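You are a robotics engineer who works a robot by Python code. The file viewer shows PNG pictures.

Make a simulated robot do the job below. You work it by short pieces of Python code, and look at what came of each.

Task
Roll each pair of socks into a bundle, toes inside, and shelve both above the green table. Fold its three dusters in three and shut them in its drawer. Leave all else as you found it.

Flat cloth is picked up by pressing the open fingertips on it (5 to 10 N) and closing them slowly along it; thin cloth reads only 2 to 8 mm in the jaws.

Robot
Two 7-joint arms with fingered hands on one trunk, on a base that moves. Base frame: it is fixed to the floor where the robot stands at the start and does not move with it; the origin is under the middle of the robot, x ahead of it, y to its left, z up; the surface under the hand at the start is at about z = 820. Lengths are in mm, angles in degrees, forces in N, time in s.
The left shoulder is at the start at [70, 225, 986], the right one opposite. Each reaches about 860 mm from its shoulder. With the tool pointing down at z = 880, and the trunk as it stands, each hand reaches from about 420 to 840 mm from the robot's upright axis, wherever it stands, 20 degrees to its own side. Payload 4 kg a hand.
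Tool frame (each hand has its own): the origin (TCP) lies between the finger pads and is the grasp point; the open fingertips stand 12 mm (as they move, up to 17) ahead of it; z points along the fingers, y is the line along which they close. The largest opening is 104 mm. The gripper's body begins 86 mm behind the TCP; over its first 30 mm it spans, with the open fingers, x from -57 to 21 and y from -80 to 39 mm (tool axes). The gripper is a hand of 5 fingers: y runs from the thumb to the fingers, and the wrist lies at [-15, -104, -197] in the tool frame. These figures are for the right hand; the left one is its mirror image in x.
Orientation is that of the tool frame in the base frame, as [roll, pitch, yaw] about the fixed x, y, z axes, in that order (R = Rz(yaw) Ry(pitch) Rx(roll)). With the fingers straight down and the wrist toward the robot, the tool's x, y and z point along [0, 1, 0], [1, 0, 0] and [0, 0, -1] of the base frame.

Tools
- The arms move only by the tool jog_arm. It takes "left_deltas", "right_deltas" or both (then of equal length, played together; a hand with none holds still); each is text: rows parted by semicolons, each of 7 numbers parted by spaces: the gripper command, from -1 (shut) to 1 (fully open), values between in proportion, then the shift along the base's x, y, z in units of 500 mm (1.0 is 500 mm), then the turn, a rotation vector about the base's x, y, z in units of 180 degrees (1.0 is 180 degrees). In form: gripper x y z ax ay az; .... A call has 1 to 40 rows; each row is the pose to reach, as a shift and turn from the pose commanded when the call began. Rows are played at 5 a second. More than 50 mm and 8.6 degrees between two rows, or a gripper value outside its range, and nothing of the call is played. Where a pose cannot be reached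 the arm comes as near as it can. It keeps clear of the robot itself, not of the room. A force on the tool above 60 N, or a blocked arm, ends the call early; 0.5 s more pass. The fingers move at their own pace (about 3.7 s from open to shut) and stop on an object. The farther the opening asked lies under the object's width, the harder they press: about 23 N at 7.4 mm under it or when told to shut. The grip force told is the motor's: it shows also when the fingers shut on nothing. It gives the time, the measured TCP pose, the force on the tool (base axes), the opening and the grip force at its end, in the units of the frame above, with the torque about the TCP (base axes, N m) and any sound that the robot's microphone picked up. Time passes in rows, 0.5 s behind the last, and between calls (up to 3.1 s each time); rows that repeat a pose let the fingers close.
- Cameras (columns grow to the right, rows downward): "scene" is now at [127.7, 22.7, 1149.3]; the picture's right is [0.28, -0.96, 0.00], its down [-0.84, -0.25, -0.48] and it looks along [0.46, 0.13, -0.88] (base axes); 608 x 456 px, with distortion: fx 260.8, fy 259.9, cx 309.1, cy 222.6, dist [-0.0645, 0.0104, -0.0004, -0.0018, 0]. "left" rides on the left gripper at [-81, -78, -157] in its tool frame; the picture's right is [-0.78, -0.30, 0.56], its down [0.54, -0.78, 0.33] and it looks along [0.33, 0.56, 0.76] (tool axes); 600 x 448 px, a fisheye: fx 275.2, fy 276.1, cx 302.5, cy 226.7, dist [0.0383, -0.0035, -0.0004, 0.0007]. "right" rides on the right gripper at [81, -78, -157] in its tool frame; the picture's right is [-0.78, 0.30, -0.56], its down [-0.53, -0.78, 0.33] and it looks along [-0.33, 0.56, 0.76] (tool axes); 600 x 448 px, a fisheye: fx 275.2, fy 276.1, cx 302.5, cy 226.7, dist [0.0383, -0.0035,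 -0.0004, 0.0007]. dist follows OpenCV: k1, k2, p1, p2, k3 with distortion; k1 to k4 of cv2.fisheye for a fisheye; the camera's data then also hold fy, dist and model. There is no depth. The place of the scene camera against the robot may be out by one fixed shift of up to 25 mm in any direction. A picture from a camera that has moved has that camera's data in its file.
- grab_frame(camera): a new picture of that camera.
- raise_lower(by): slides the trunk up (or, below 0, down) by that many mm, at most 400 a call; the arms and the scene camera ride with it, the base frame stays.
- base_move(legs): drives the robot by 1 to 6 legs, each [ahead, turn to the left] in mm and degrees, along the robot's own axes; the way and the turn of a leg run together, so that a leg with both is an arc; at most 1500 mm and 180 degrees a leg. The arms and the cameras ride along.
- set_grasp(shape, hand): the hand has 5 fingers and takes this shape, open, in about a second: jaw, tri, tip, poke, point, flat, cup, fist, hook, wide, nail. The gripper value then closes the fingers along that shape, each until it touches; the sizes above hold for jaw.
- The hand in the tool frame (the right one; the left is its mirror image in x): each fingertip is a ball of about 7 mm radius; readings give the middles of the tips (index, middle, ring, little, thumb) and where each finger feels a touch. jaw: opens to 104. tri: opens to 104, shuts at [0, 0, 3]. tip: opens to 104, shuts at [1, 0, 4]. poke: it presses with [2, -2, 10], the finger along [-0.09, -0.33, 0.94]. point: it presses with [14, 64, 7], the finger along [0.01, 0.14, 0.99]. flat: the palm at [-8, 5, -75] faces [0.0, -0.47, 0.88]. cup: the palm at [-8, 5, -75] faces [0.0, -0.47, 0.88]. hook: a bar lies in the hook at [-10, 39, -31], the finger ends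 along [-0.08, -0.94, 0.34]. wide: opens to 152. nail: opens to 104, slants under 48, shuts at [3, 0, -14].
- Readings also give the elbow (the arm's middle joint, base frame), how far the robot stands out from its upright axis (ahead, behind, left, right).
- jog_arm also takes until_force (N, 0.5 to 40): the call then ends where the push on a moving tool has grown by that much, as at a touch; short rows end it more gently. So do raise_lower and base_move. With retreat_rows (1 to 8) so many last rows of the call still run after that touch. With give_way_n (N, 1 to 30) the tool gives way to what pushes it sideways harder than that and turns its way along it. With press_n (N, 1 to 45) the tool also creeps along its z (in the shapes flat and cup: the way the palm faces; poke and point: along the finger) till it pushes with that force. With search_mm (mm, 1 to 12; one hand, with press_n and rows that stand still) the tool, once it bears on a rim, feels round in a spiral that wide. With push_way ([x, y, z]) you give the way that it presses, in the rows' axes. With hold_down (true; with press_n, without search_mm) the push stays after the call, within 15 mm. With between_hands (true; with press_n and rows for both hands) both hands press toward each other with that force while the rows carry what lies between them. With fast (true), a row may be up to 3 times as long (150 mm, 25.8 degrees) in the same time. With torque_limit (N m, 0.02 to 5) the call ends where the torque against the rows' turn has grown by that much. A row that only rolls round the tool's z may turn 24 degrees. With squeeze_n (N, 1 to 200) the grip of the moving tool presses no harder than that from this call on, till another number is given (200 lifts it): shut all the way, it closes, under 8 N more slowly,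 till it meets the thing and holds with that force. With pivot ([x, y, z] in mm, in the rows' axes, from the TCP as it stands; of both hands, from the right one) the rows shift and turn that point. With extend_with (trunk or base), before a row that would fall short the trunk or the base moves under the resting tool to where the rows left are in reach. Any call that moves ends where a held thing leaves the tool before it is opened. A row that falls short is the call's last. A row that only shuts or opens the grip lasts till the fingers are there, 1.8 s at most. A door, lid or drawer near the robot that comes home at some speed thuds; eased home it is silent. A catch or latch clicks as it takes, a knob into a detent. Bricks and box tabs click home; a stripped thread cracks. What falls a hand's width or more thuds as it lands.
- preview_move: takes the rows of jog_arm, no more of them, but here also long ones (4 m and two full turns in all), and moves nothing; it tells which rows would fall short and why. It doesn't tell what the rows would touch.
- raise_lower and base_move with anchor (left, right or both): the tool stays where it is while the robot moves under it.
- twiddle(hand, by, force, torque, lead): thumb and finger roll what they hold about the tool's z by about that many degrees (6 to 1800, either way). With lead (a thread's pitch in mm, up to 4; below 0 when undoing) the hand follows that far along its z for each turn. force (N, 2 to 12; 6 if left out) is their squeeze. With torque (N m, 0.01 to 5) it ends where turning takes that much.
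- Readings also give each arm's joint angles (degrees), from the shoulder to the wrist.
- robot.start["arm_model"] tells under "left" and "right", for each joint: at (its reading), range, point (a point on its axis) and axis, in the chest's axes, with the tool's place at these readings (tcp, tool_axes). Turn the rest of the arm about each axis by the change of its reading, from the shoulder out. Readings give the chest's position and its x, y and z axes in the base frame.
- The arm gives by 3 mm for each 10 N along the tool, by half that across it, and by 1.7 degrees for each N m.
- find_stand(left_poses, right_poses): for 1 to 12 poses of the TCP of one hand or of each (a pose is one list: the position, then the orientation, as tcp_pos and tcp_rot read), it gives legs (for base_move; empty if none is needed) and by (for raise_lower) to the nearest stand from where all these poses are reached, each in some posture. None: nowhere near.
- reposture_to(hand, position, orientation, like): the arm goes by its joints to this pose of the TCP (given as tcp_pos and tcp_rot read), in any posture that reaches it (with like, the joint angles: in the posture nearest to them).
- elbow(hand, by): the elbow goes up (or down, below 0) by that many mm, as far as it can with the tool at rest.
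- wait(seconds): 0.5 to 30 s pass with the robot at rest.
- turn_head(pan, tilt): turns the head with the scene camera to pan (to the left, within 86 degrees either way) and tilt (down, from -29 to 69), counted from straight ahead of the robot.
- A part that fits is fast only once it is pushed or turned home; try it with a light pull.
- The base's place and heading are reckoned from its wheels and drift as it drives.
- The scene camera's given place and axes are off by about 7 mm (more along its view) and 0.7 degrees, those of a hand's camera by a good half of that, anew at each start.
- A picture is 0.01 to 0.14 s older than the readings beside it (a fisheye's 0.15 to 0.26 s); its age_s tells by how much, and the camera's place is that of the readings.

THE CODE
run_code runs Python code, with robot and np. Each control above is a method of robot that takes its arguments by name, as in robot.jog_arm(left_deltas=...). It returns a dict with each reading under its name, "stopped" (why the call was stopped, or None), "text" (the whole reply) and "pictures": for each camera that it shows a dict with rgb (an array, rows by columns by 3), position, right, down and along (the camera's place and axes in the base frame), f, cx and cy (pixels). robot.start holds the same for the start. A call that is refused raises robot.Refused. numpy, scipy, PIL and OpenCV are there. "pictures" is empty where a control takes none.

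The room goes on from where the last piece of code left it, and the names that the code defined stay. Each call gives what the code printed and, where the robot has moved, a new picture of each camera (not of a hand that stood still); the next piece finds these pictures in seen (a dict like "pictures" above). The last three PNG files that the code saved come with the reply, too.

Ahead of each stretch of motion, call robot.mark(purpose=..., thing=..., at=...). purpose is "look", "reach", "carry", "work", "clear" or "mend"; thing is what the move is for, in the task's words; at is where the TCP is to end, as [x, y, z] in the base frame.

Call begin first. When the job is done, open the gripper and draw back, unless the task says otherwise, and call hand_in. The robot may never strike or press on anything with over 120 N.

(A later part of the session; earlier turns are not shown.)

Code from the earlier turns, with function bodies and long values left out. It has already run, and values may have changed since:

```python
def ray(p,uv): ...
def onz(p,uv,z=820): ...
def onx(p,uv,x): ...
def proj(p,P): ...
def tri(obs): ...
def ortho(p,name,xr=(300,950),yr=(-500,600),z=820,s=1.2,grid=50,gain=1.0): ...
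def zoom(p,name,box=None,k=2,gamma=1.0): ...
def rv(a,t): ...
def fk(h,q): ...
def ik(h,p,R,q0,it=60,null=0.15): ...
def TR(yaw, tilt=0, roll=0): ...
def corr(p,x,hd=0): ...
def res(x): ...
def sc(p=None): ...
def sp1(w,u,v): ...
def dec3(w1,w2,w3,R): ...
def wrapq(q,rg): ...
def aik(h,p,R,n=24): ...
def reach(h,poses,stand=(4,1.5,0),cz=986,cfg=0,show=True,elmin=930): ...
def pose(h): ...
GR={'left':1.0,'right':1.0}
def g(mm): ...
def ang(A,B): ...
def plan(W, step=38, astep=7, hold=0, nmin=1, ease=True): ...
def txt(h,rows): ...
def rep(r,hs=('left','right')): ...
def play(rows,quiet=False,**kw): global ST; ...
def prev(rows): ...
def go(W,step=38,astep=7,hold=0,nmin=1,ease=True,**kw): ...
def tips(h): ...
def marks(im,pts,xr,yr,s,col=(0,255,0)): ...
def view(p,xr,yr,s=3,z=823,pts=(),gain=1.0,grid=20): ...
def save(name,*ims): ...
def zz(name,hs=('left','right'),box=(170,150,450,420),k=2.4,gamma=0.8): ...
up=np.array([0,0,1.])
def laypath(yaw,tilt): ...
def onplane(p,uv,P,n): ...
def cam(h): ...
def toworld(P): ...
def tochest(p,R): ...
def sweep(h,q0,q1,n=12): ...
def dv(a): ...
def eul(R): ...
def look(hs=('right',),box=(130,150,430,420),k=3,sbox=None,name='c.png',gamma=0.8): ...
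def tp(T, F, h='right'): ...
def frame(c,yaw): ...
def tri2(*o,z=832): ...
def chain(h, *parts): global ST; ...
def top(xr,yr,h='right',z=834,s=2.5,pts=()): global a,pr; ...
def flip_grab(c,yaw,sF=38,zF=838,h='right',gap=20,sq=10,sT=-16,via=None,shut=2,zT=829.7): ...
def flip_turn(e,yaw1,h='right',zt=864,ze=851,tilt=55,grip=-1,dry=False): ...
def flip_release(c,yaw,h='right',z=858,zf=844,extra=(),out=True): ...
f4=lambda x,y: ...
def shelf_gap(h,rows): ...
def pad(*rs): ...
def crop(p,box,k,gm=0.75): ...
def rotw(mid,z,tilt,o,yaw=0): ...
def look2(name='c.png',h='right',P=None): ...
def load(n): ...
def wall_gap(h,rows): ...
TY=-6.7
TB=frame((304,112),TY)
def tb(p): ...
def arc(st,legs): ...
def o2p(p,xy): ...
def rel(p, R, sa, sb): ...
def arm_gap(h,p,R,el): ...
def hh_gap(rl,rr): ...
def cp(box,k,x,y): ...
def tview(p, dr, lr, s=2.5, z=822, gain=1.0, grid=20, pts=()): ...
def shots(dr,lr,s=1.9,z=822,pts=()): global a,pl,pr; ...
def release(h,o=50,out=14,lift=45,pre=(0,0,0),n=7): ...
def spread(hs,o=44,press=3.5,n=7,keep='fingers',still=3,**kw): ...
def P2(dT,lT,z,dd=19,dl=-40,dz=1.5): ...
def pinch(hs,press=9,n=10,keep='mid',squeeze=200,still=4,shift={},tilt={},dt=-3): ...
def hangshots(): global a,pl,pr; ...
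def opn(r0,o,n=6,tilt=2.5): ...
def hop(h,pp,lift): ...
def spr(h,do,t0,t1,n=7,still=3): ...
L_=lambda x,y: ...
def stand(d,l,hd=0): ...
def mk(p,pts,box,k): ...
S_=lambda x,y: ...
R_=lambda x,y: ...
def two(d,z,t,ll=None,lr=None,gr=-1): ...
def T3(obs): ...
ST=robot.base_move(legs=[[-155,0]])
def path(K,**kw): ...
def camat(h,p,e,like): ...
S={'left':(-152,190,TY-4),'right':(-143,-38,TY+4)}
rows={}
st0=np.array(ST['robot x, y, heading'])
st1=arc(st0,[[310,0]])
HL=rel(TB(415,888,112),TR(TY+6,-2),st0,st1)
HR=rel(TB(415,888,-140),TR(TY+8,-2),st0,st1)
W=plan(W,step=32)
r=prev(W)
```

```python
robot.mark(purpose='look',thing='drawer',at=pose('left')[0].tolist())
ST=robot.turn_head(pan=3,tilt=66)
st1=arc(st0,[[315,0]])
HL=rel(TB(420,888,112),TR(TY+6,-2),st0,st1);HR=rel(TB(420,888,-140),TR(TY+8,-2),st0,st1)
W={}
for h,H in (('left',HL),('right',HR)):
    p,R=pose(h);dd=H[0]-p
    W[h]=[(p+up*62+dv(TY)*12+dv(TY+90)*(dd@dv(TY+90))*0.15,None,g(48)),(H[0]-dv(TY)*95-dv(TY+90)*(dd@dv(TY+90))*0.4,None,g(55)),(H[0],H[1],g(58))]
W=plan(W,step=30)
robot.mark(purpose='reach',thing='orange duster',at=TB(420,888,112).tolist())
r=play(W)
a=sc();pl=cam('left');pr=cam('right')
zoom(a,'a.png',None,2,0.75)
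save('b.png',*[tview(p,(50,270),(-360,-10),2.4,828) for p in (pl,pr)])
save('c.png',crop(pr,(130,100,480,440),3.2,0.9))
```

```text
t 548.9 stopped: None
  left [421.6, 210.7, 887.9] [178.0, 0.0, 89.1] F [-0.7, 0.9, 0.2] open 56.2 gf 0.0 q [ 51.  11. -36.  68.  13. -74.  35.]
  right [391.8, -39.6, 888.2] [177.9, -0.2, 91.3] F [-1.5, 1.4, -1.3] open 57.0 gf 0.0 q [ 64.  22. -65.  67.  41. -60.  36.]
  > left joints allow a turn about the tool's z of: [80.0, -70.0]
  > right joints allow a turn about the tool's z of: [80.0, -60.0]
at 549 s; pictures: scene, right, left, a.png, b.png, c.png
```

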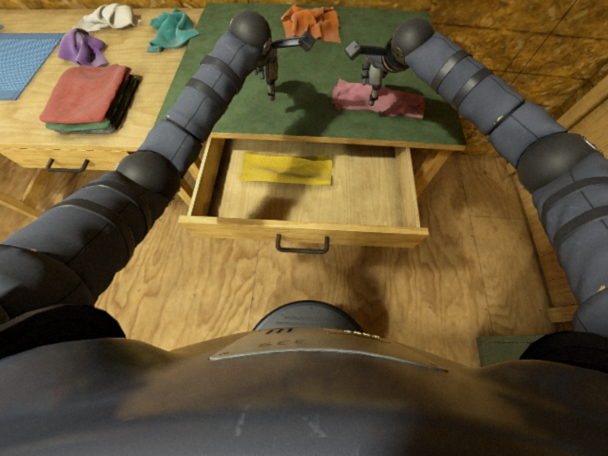

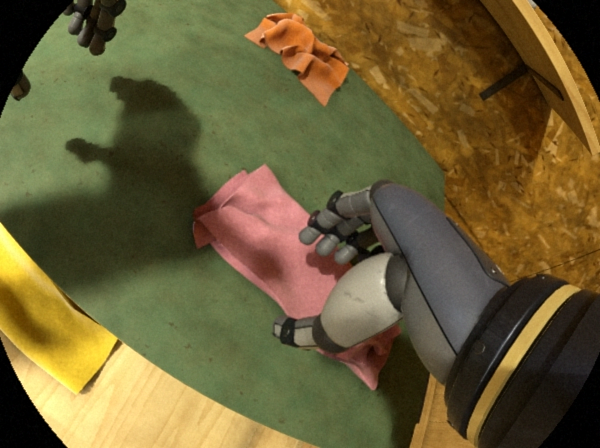

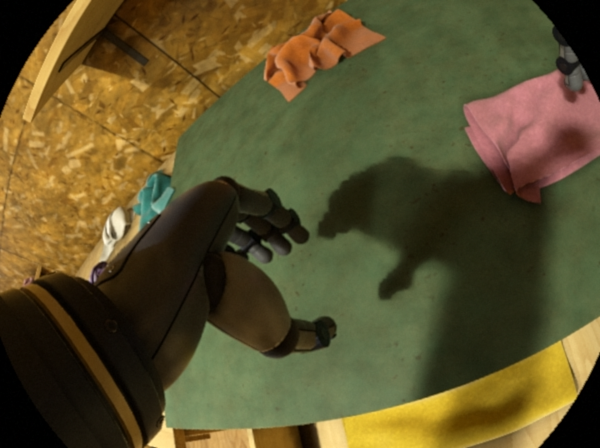

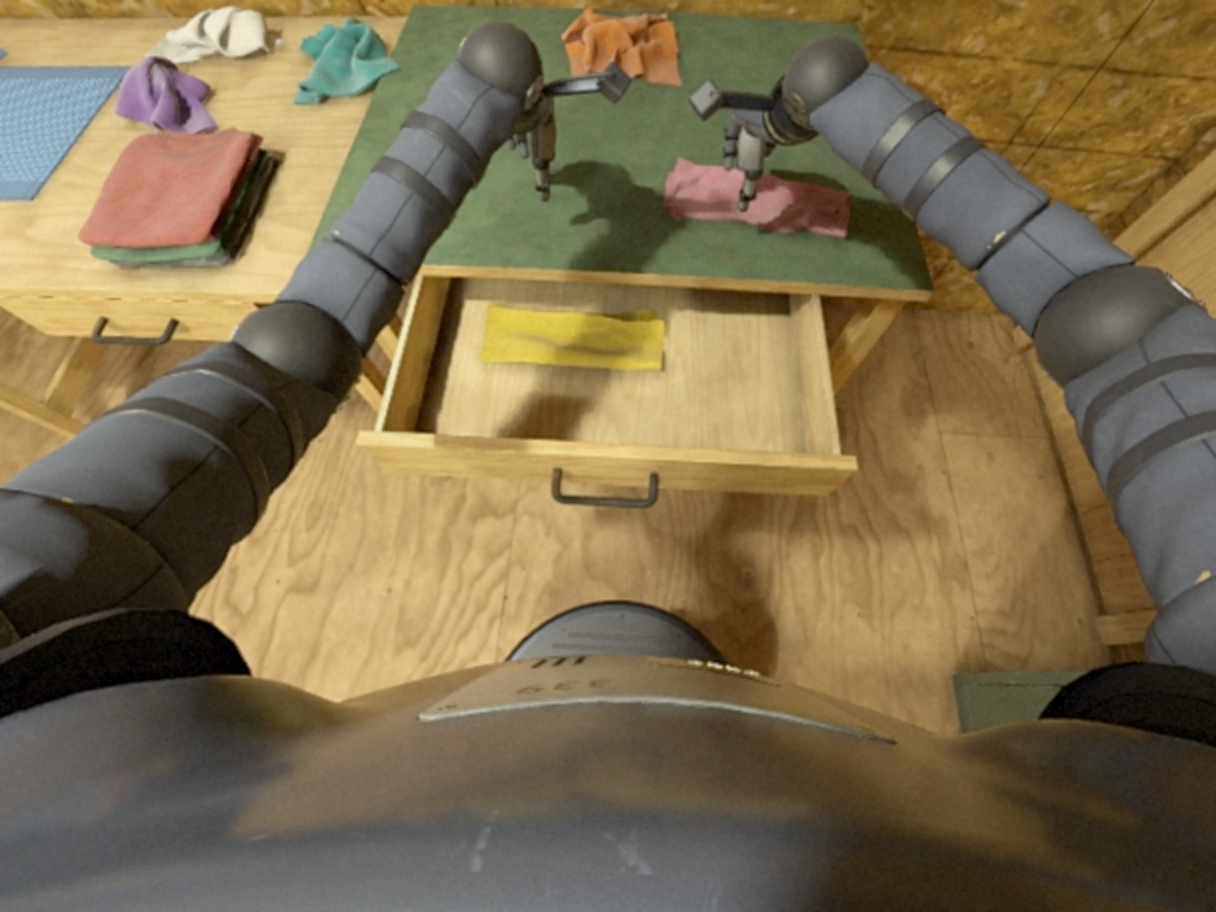

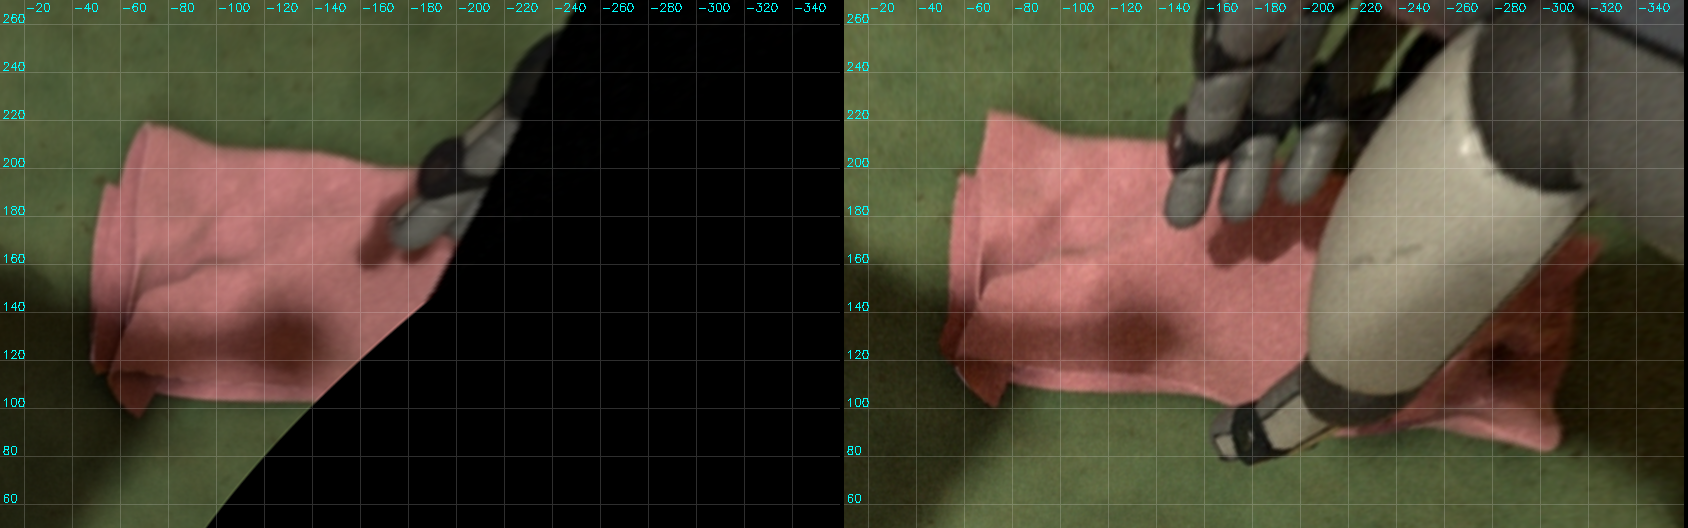

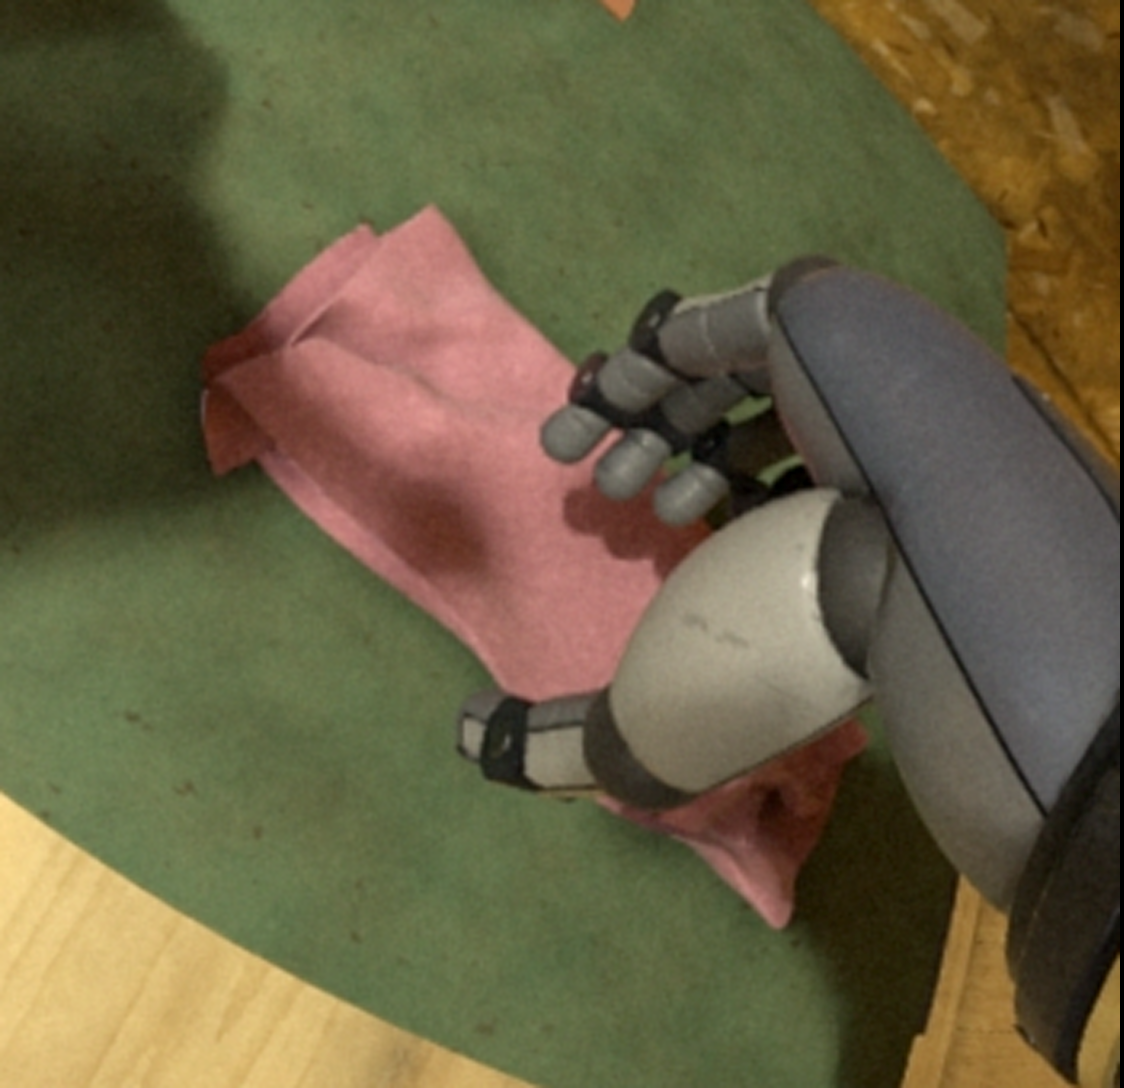

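```python
ax=np.r_[st0[:2],0]
def RB(a_,l,z): return ax+dv(TY)*a_+dv(TY+90)*l+up*z
def probe(z,yaw,tilt,l=0,A=range(200,-161,-20)):
    R=TR(TY+yaw,tilt);rows=[(RB(520,200,860),TR(TY-20,-10),-1),(RB(400,150,z),TR(TY+yaw*0.6,tilt*0.7),-1),(RB(280,l+30,z),R,-1)]+[(RB(a_,l,z),R,-1) for a_ in A]
    r=robot.preview_move(left_deltas=txt('left',rows));print(z,yaw,tilt,list(A),'\n',r['text'][:700],'\n')
probe(720,-90,-50);probe(720,-110,-50);probe(650,-90,-30)
```

```text
720 -90 -50 [200, 180, 160, 140, 120, 100, 80, 60, 40, 20, 0, -20, -40, -60, -80, -100, -120, -140, -160] 
 left hand would fall short: row 17, 18, 19, 20, 21, 22 (row 17: the arm would meet the robot's body; short by 23.0 mm and 0.0 degrees; no clear posture reaches the last pose from here; it does with the base 100.0 mm ahead and 0.0 to the left; with extend_with the robot looks for a place from which the rows are in reach)
left fingertips at the last pose, as now bent (base frame): [[-469.0, 155.0, 744.0], [-452.0, 153.0, 744.0], [-435.0, 153.0, 748.0], [-420.0, 159.0, 758.0], [-458.0, 201.0, 690.0]] 

720 -110 -50 [200, 180, 160, 140, 120, 100, 80, 60, 40, 20, 0, -20, -40, -60, -80, -100, -120, -140, -160] 
 left hand would fall short: row 17, 18, 19, 20, 21, 22 (row 17: the arm would meet the robot's body; short by 21.0 mm and 0.0 degrees; no clear posture reaches the last pose from here; it does with the base 100.0 mm ahead and 0.0 to the left; with extend_with the robot looks for a place from which the rows are in reach)
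left fingertips at the last pose, as now bent (base frame): [[-477.0, 159.0, 744.0], [-462.0, 151.0, 744.0], [-446.0, 146.0, 748.0], [-430.0, 146.0, 758.0], [-451.0, 198.0, 690.0]] 

650 -90 -30 [200, 180, 160, 140, 120, 100, 80, 60, 40, 20, 0, -20, -40, -60, -80, -100, -120, -140, -160] 
 left hand would fall short: row 17, 18, 19, 20, 21, 22 (row 17: the arm would meet the robot's body; short by 23.0 mm and 0.0 degrees; no clear posture reaches the last pose from here; it does with the base 100.0 mm ahead and 0.0 to the left; with extend_with the robot looks for a place from which the rows are in reach)
left fingertips at the last pose, as now bent (base frame): [[-470.0, 148.0, 664.0], [-453.0, 146.0, 664.0], [-436.0, 145.0, 668.0], [-422.0, 147.0, 680.0], [-457.0, 210.0, 629.0]]
at 549 s; pictures: scene
```

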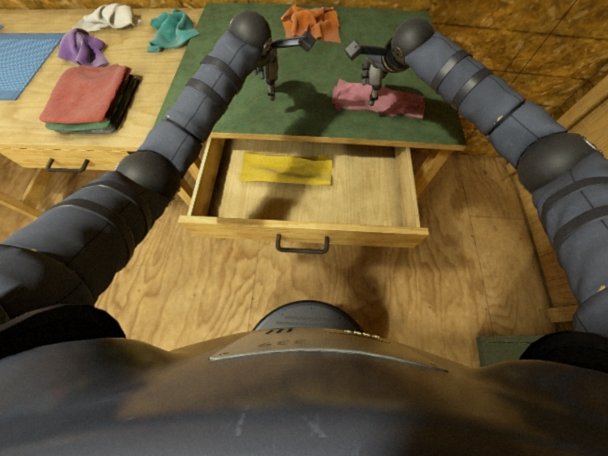

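```python
robot.mark(purpose='reach',thing='orange duster',at=TB(420,888,112).tolist())
t0=ST['time_s'];ST=robot.base_move(legs=[[318,0]]);rep(ST);print(ST['robot x, y, heading'],tb(np.r_[ST['robot x, y, heading'][:2],0]),tb(ST['chest position']),ST['chest position'])
print(tb(pose('left')[0]),tb(pose('right')[0]))
a=sc();pl=cam('left');pr=cam('right')
save('a.png',*[tview(p,(390,650),(-110,170),3,823) for p in (pl,pr)])
save('b.png',crop(pl,(240,60,560,340),3,0.8),crop(pr,(80,20,400,300),3,0.8))
zoom(a,'c.png',None,1.8,0.8)
```

```text
t 551.3 stopped: None
  left [728.2, 178.8, 887.2] [177.9, 0.0, 89.6] F [-0.5, -0.8, -0.6] open 56.2 gf 0.1 q [ 51.  11. -36.  68.  13. -74.  35.]
  right [700.9, -71.7, 887.3] [177.9, -0.2, 91.8] F [-0.9, 0.5, 0.1] open 57.0 gf 0.0 q [ 64.  22. -65.  67.  41. -60.  36.]
[-1.1, 121.2, -6.4] [-304.1  -26.5] [-301.4  -24.5] [1.8, 122.8, 1201.4]
[413.5 115.8] [ 415.6 -136.1]
at 551 s; pictures: scene, right, left, a.png, b.png, c.png
```

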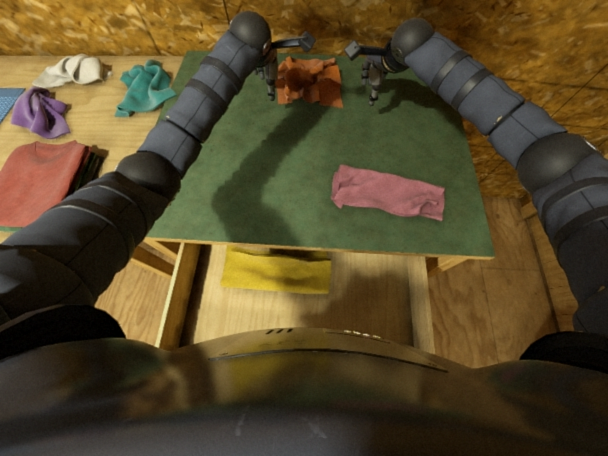

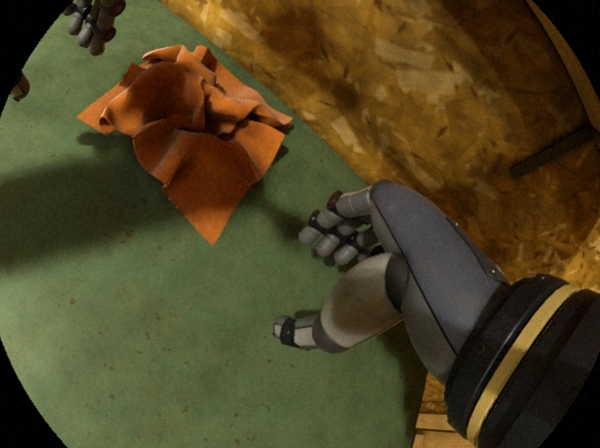

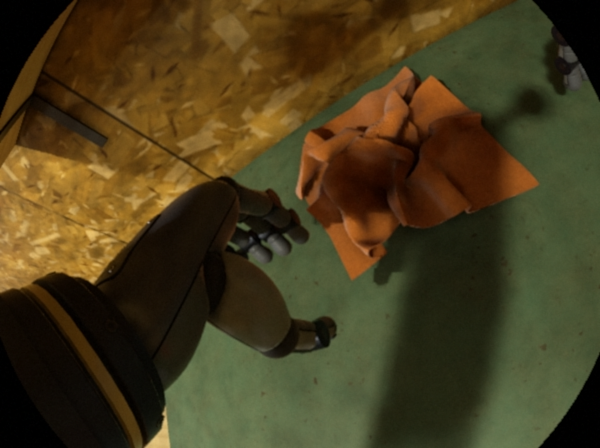

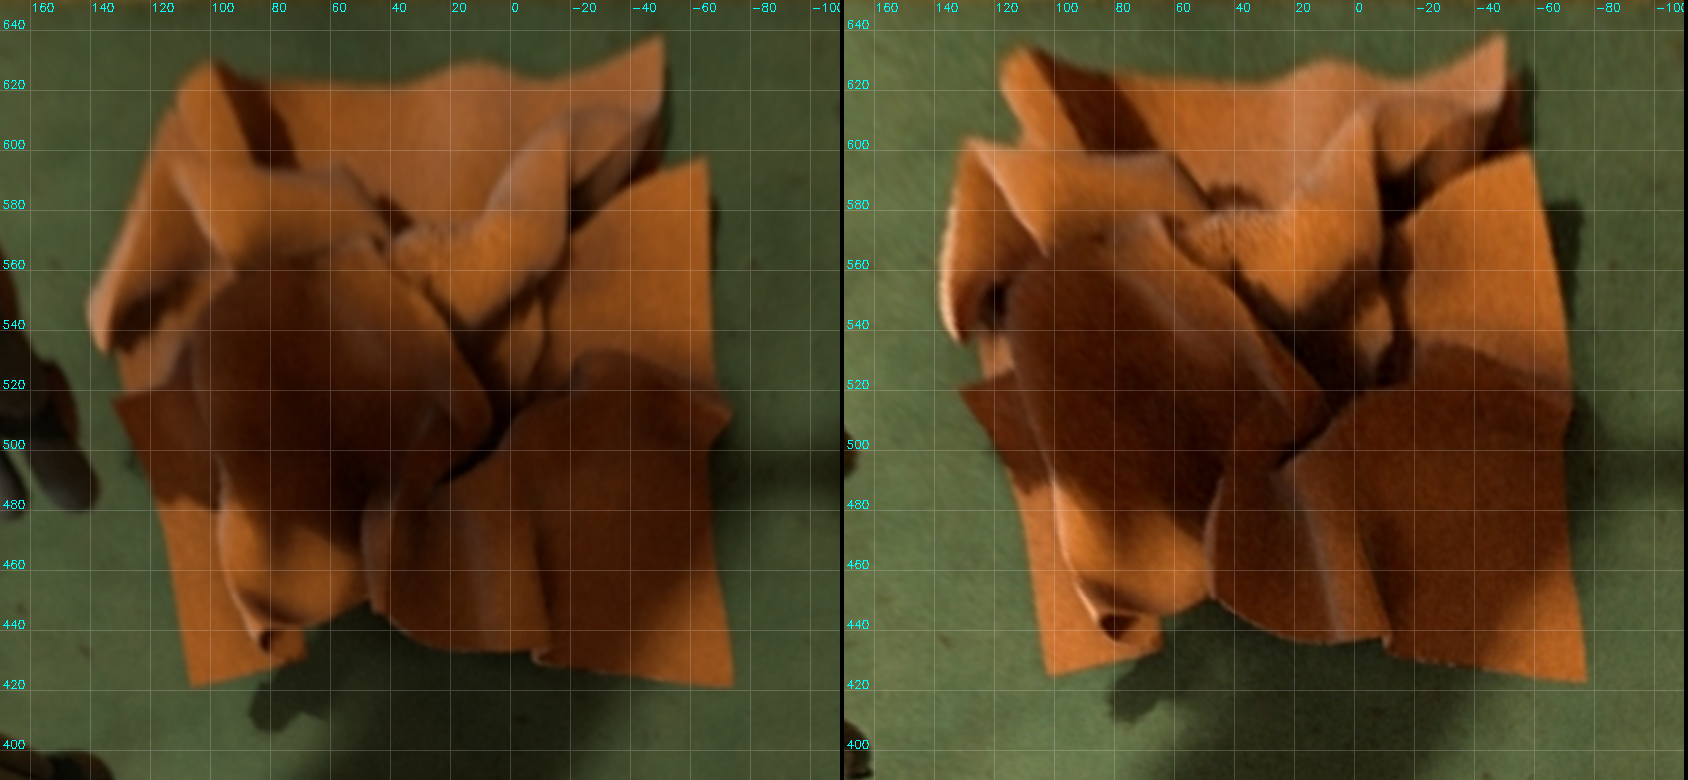

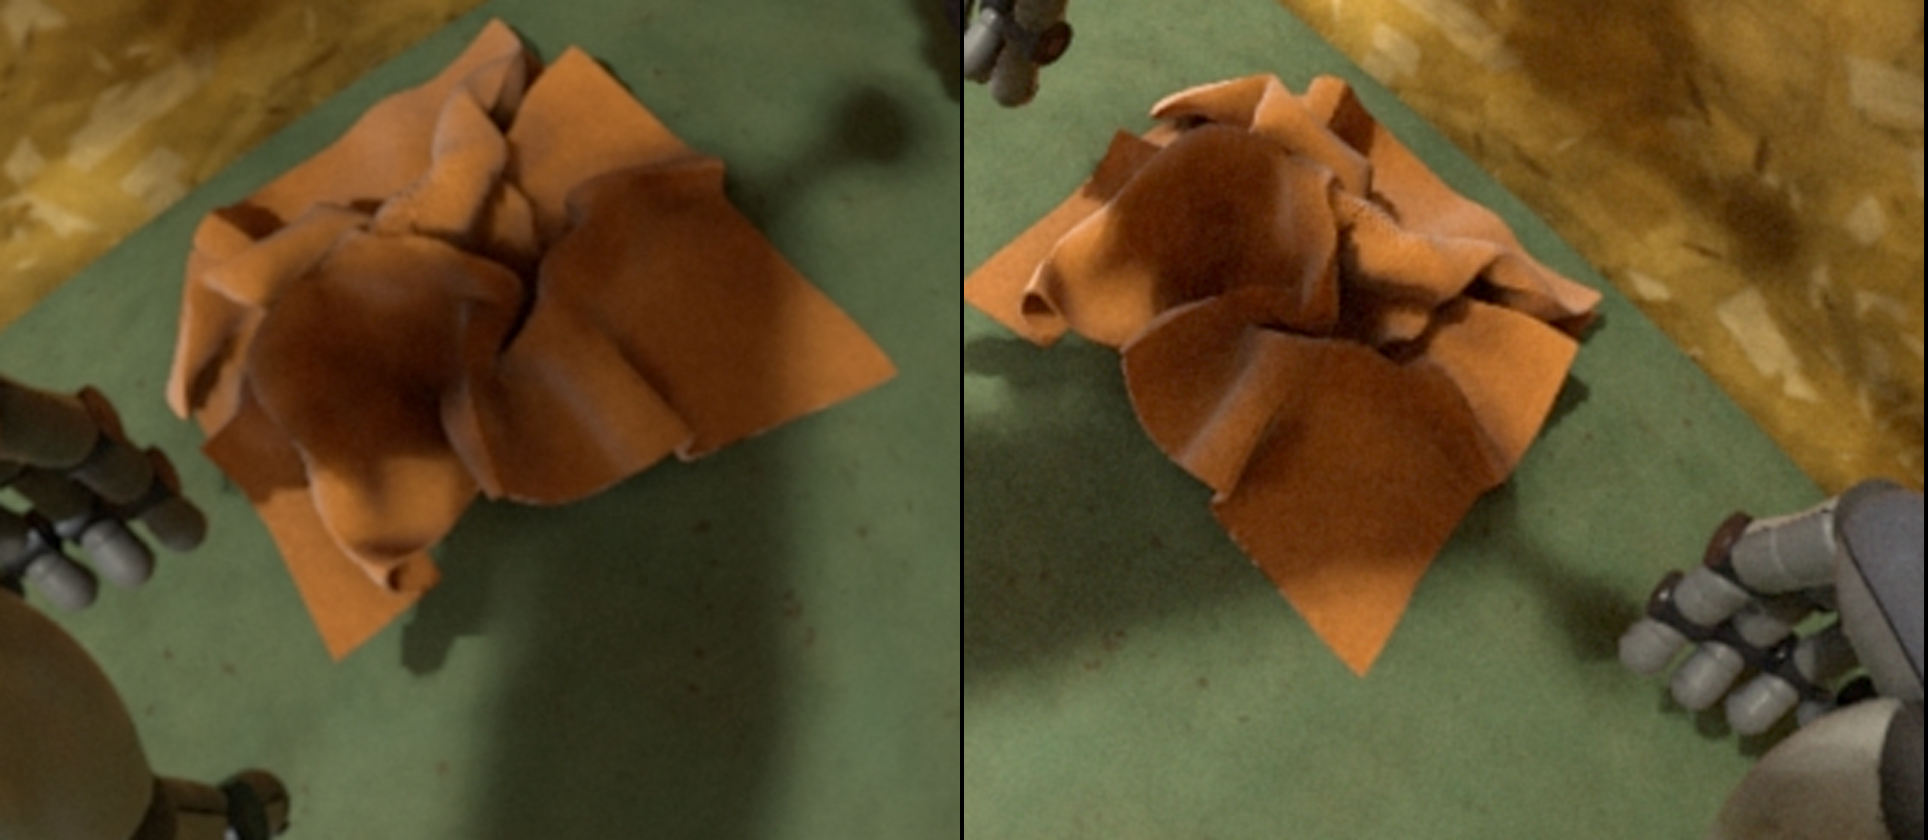

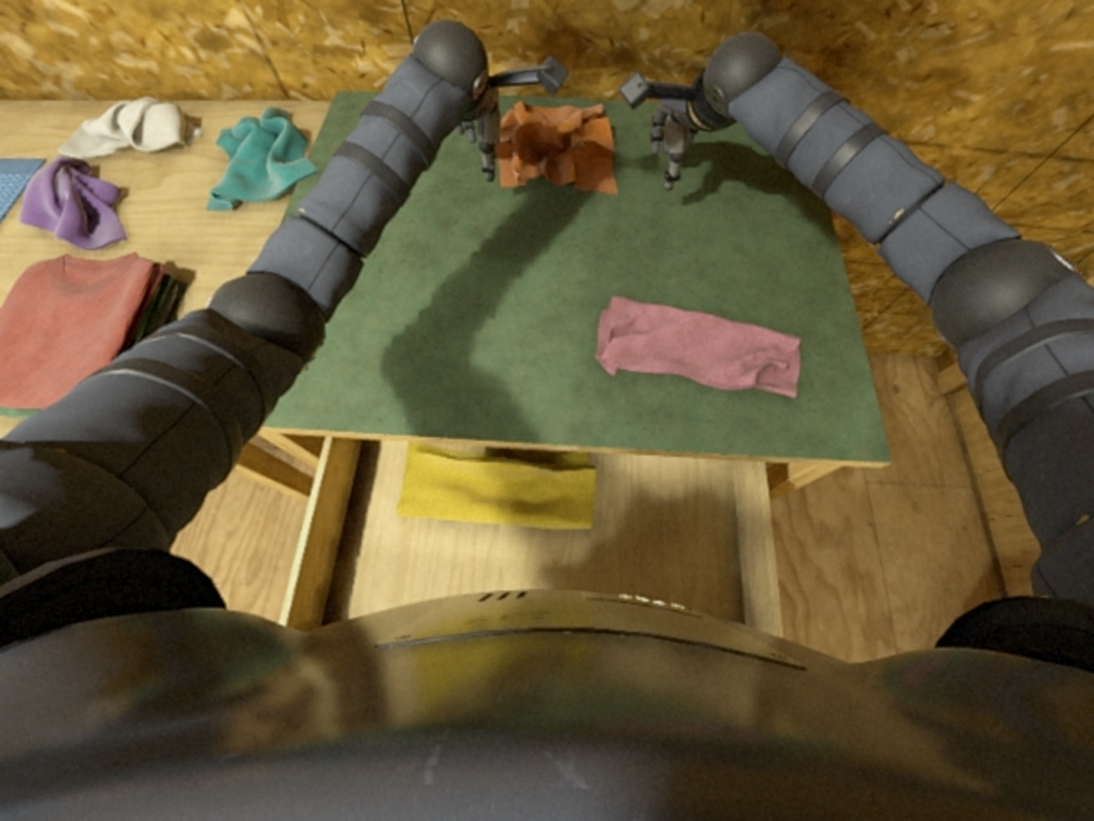

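```python
T=TB(431,833,-64);F=T+dv(TY+10)*65+up*1.2
PR=tp(T,F);print(tb(PR[0]),PR[0],eul(PR[1]))
W=plan({'right':[(PR[0]+up*36-dv(TY)*14-dv(TY+90)*14,PR[1],PR[2]),(PR[0]+up*12,PR[1],PR[2]),PR],
        'left':[(TB(420,884,150),TR(TY+8,-2),g(52)),(TB(424,880,162),TR(TY+8,-2),g(52)),(TB(426,878,165),TR(TY+8,-2),g(52))]},step=16)
print(hh_gap(W['left'],W['right']),shelf_gap('right',W['right']));r=prev(W)
if 'every row' in r['text']:
    robot.mark(purpose='reach',thing='orange duster',at=PR[0].tolist())
    r=play(W);print(tb(pose('right')[0]),[tb(t) for t in tips('right')[[0,1,4]]],tips('right')[[0,1,4],2].round(1))
    if not r['stopped']:
        robot.mark(purpose='work',thing='orange duster',at=(PR[0]-up*4).tolist())
        r=pinch(['right'],press=9,n=9)
        shots((370,650),(-150,170),1.9,823)
```

```text
[462.9 -58.4] [757.   0. 837.] [178.94235191075256, 0.0, 93.30000000000001]
13 63
9 rows: every row is in reach
left fingertips at the last pose, as now bent (base frame): [[781.0, 221.0, 876.0], [780.0, 238.0, 876.0], [781.0, 255.0, 880.0], [783.0, 269.0, 892.0], [708.0, 227.0, 875.0]]
right fingertips at the last pose, as now bent (base frame): [[791.0, 8.0, 835.0], [793.0, -9.0, 835.0], [794.0, -26.0, 839.0], [796.0, -40.0, 851.0], [720.0, -2.0, 834.0]]
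t 553.5 stopped: None
  right [756.3, 0.1, 837.6] [178.7, 0.0, 93.4] F [0.0, -0.6, 1.3] open 50.9 gf 0.1 q [ 68.  -2. -65.  27.  43. -46.  24.]
  left [745.5, 227.0, 878.9] [177.9, 0.0, 91.1] F [0.3, 0.9, -1.8] open 52.1 gf 0.1 q [ 51.  14. -34.  64.  16. -70.  32.]
  > left joints allow a turn about the tool's z of: [70.0, -60.0]
  > right joints allow a turn about the tool's z of: [20.0, -10.0]
[462.3 -58.4] [array([492.6, -46.7]), array([496.4, -62.9]), array([430.6, -64.6])] [834.2 834.4 832.9]
{'right': (array([829.3, 829.5, 828. ]), 7.3)}
t 557.3 stopped: None
  right [757.7, 1.7, 831.2] [175.4, -0.1, 93.6] F [0.4, -1.3, 11.1] open 6.8 gf 23.3 q [ 66.  -1. -65.  30.  40. -42.  27.]
  > left_mean force: [0.76, 0.77, -2.48]
  > right_mean force: [0.38, -1.82, 9.87]
  > right joints allow a turn about the tool's z of: [30.0, -10.0]
at 557 s; pictures: scene, right, left, a.png, b.png, c.png
```

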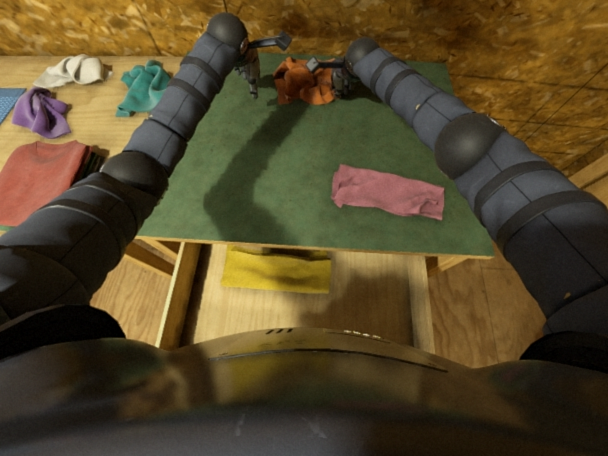

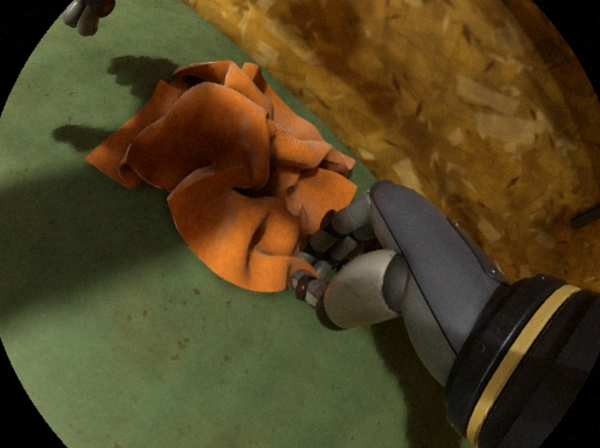

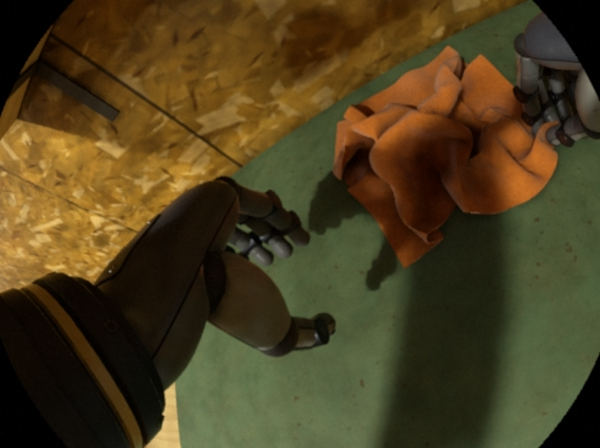

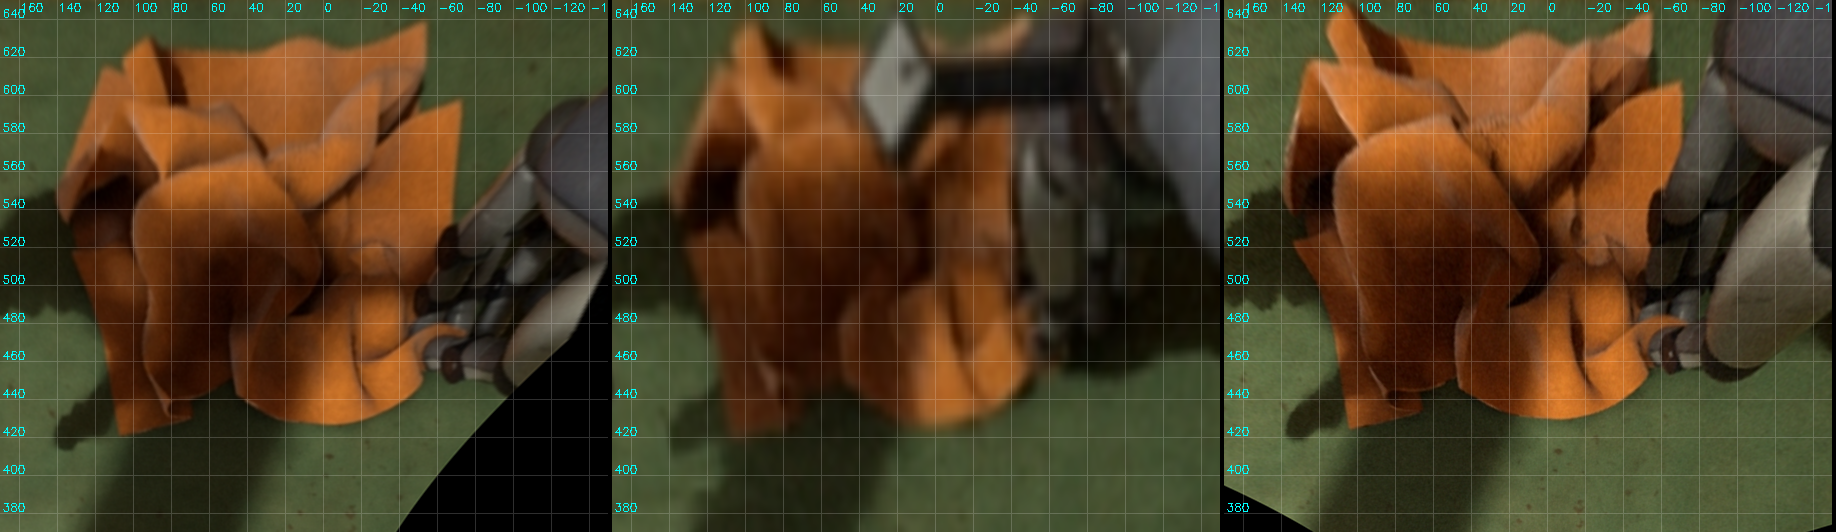

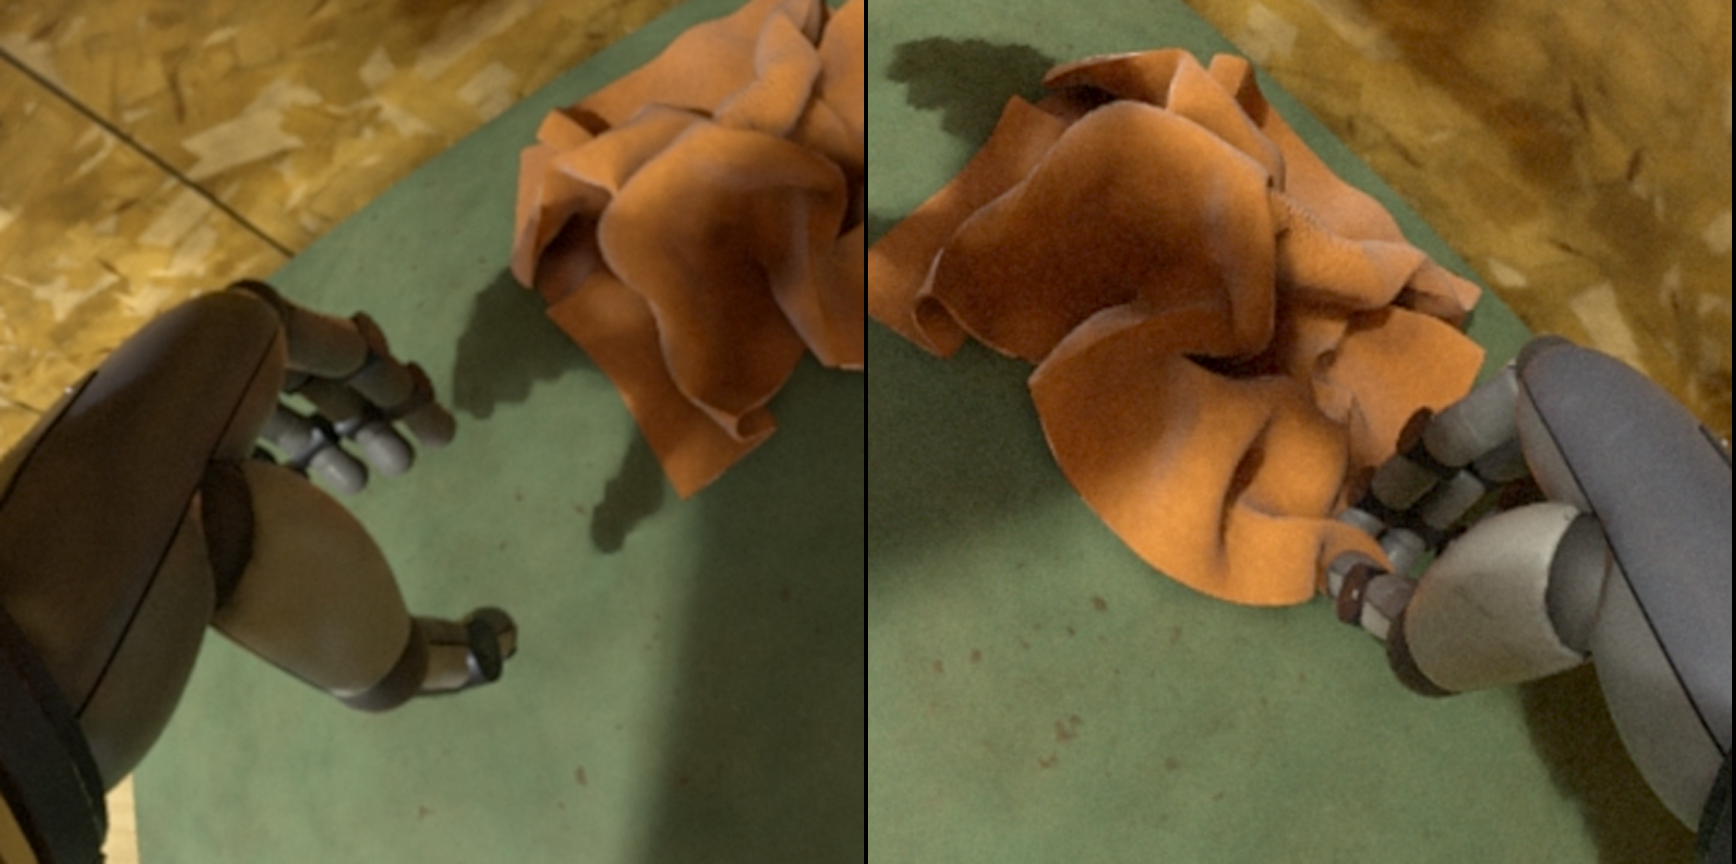

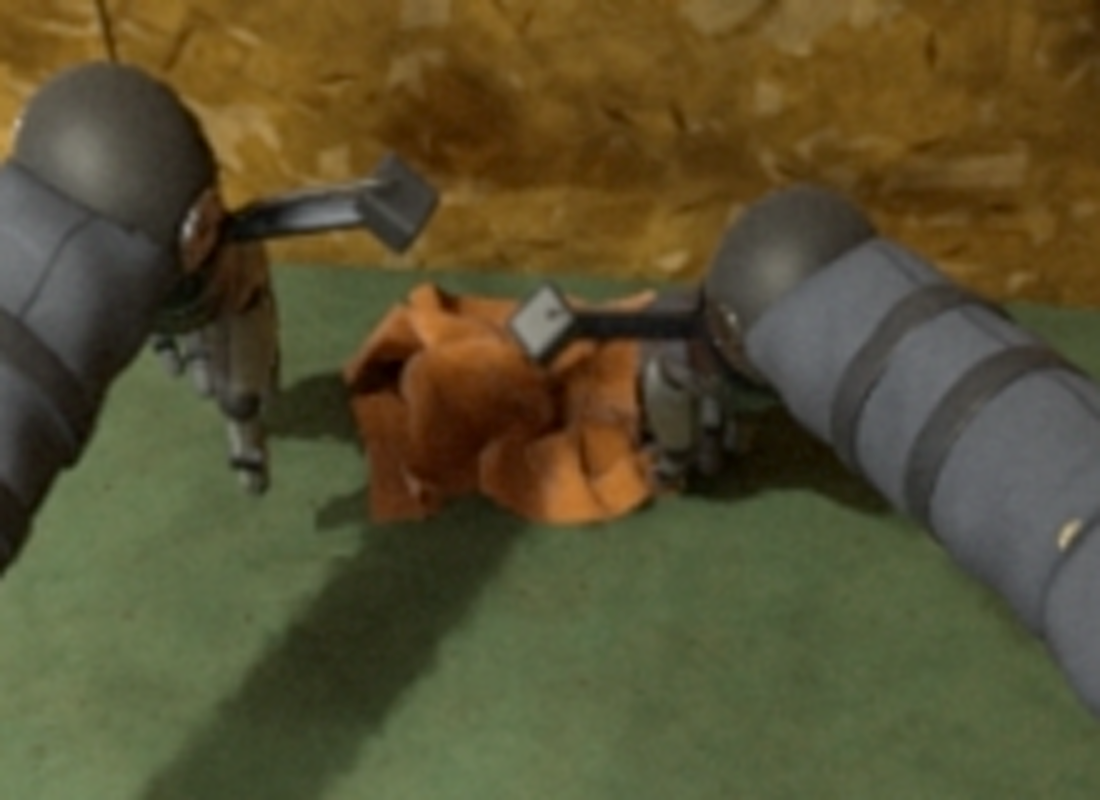

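```python
p,R=pose('right')
W=plan({'right':[(p+up*12-dv(TY+90)*8,R,-1),(TB(452,848,-100),TR(TY+6,-5),-1),(TB(440,850,-140),TR(TY+4,-5),-1)],
        'left':[(TB(426,878,163),None,g(52)),(TB(428,876,148),None,g(52)),(TB(430,874,130),TR(TY+10,-2),g(51))]},step=13)
print(hh_gap(W['left'],W['right']))
robot.mark(purpose='work',thing='orange duster',at=W['right'][-1][0].tolist())
r=play(W)
shots((370,650),(-170,170),1.8,823)
save('c.png',crop(pl,(260,100,500,340),4.5,0.75))
```

```text
31
t 559.6 stopped: None
  right [723.1, -80.2, 842.3] [175.5, 0.0, 87.2] F [0.4, 1.7, 0.4] open 4.9 gf 23.3 q [ 61.  17. -64.  56.  33. -53.  39.]
  left [747.4, 190.6, 873.1] [178.0, -0.1, 93.4] F [-0.3, 2.4, -1.2] open 52.1 gf 0.0 q [ 53.   9. -36.  60.  11. -70.  36.]
  > left joints allow a turn about the tool's z of: [70.0, -50.0]
  > right joints allow a turn about the tool's z of: [60.0, -50.0]
at 560 s; pictures: scene, right, left, a.png, b.png, c.png
```

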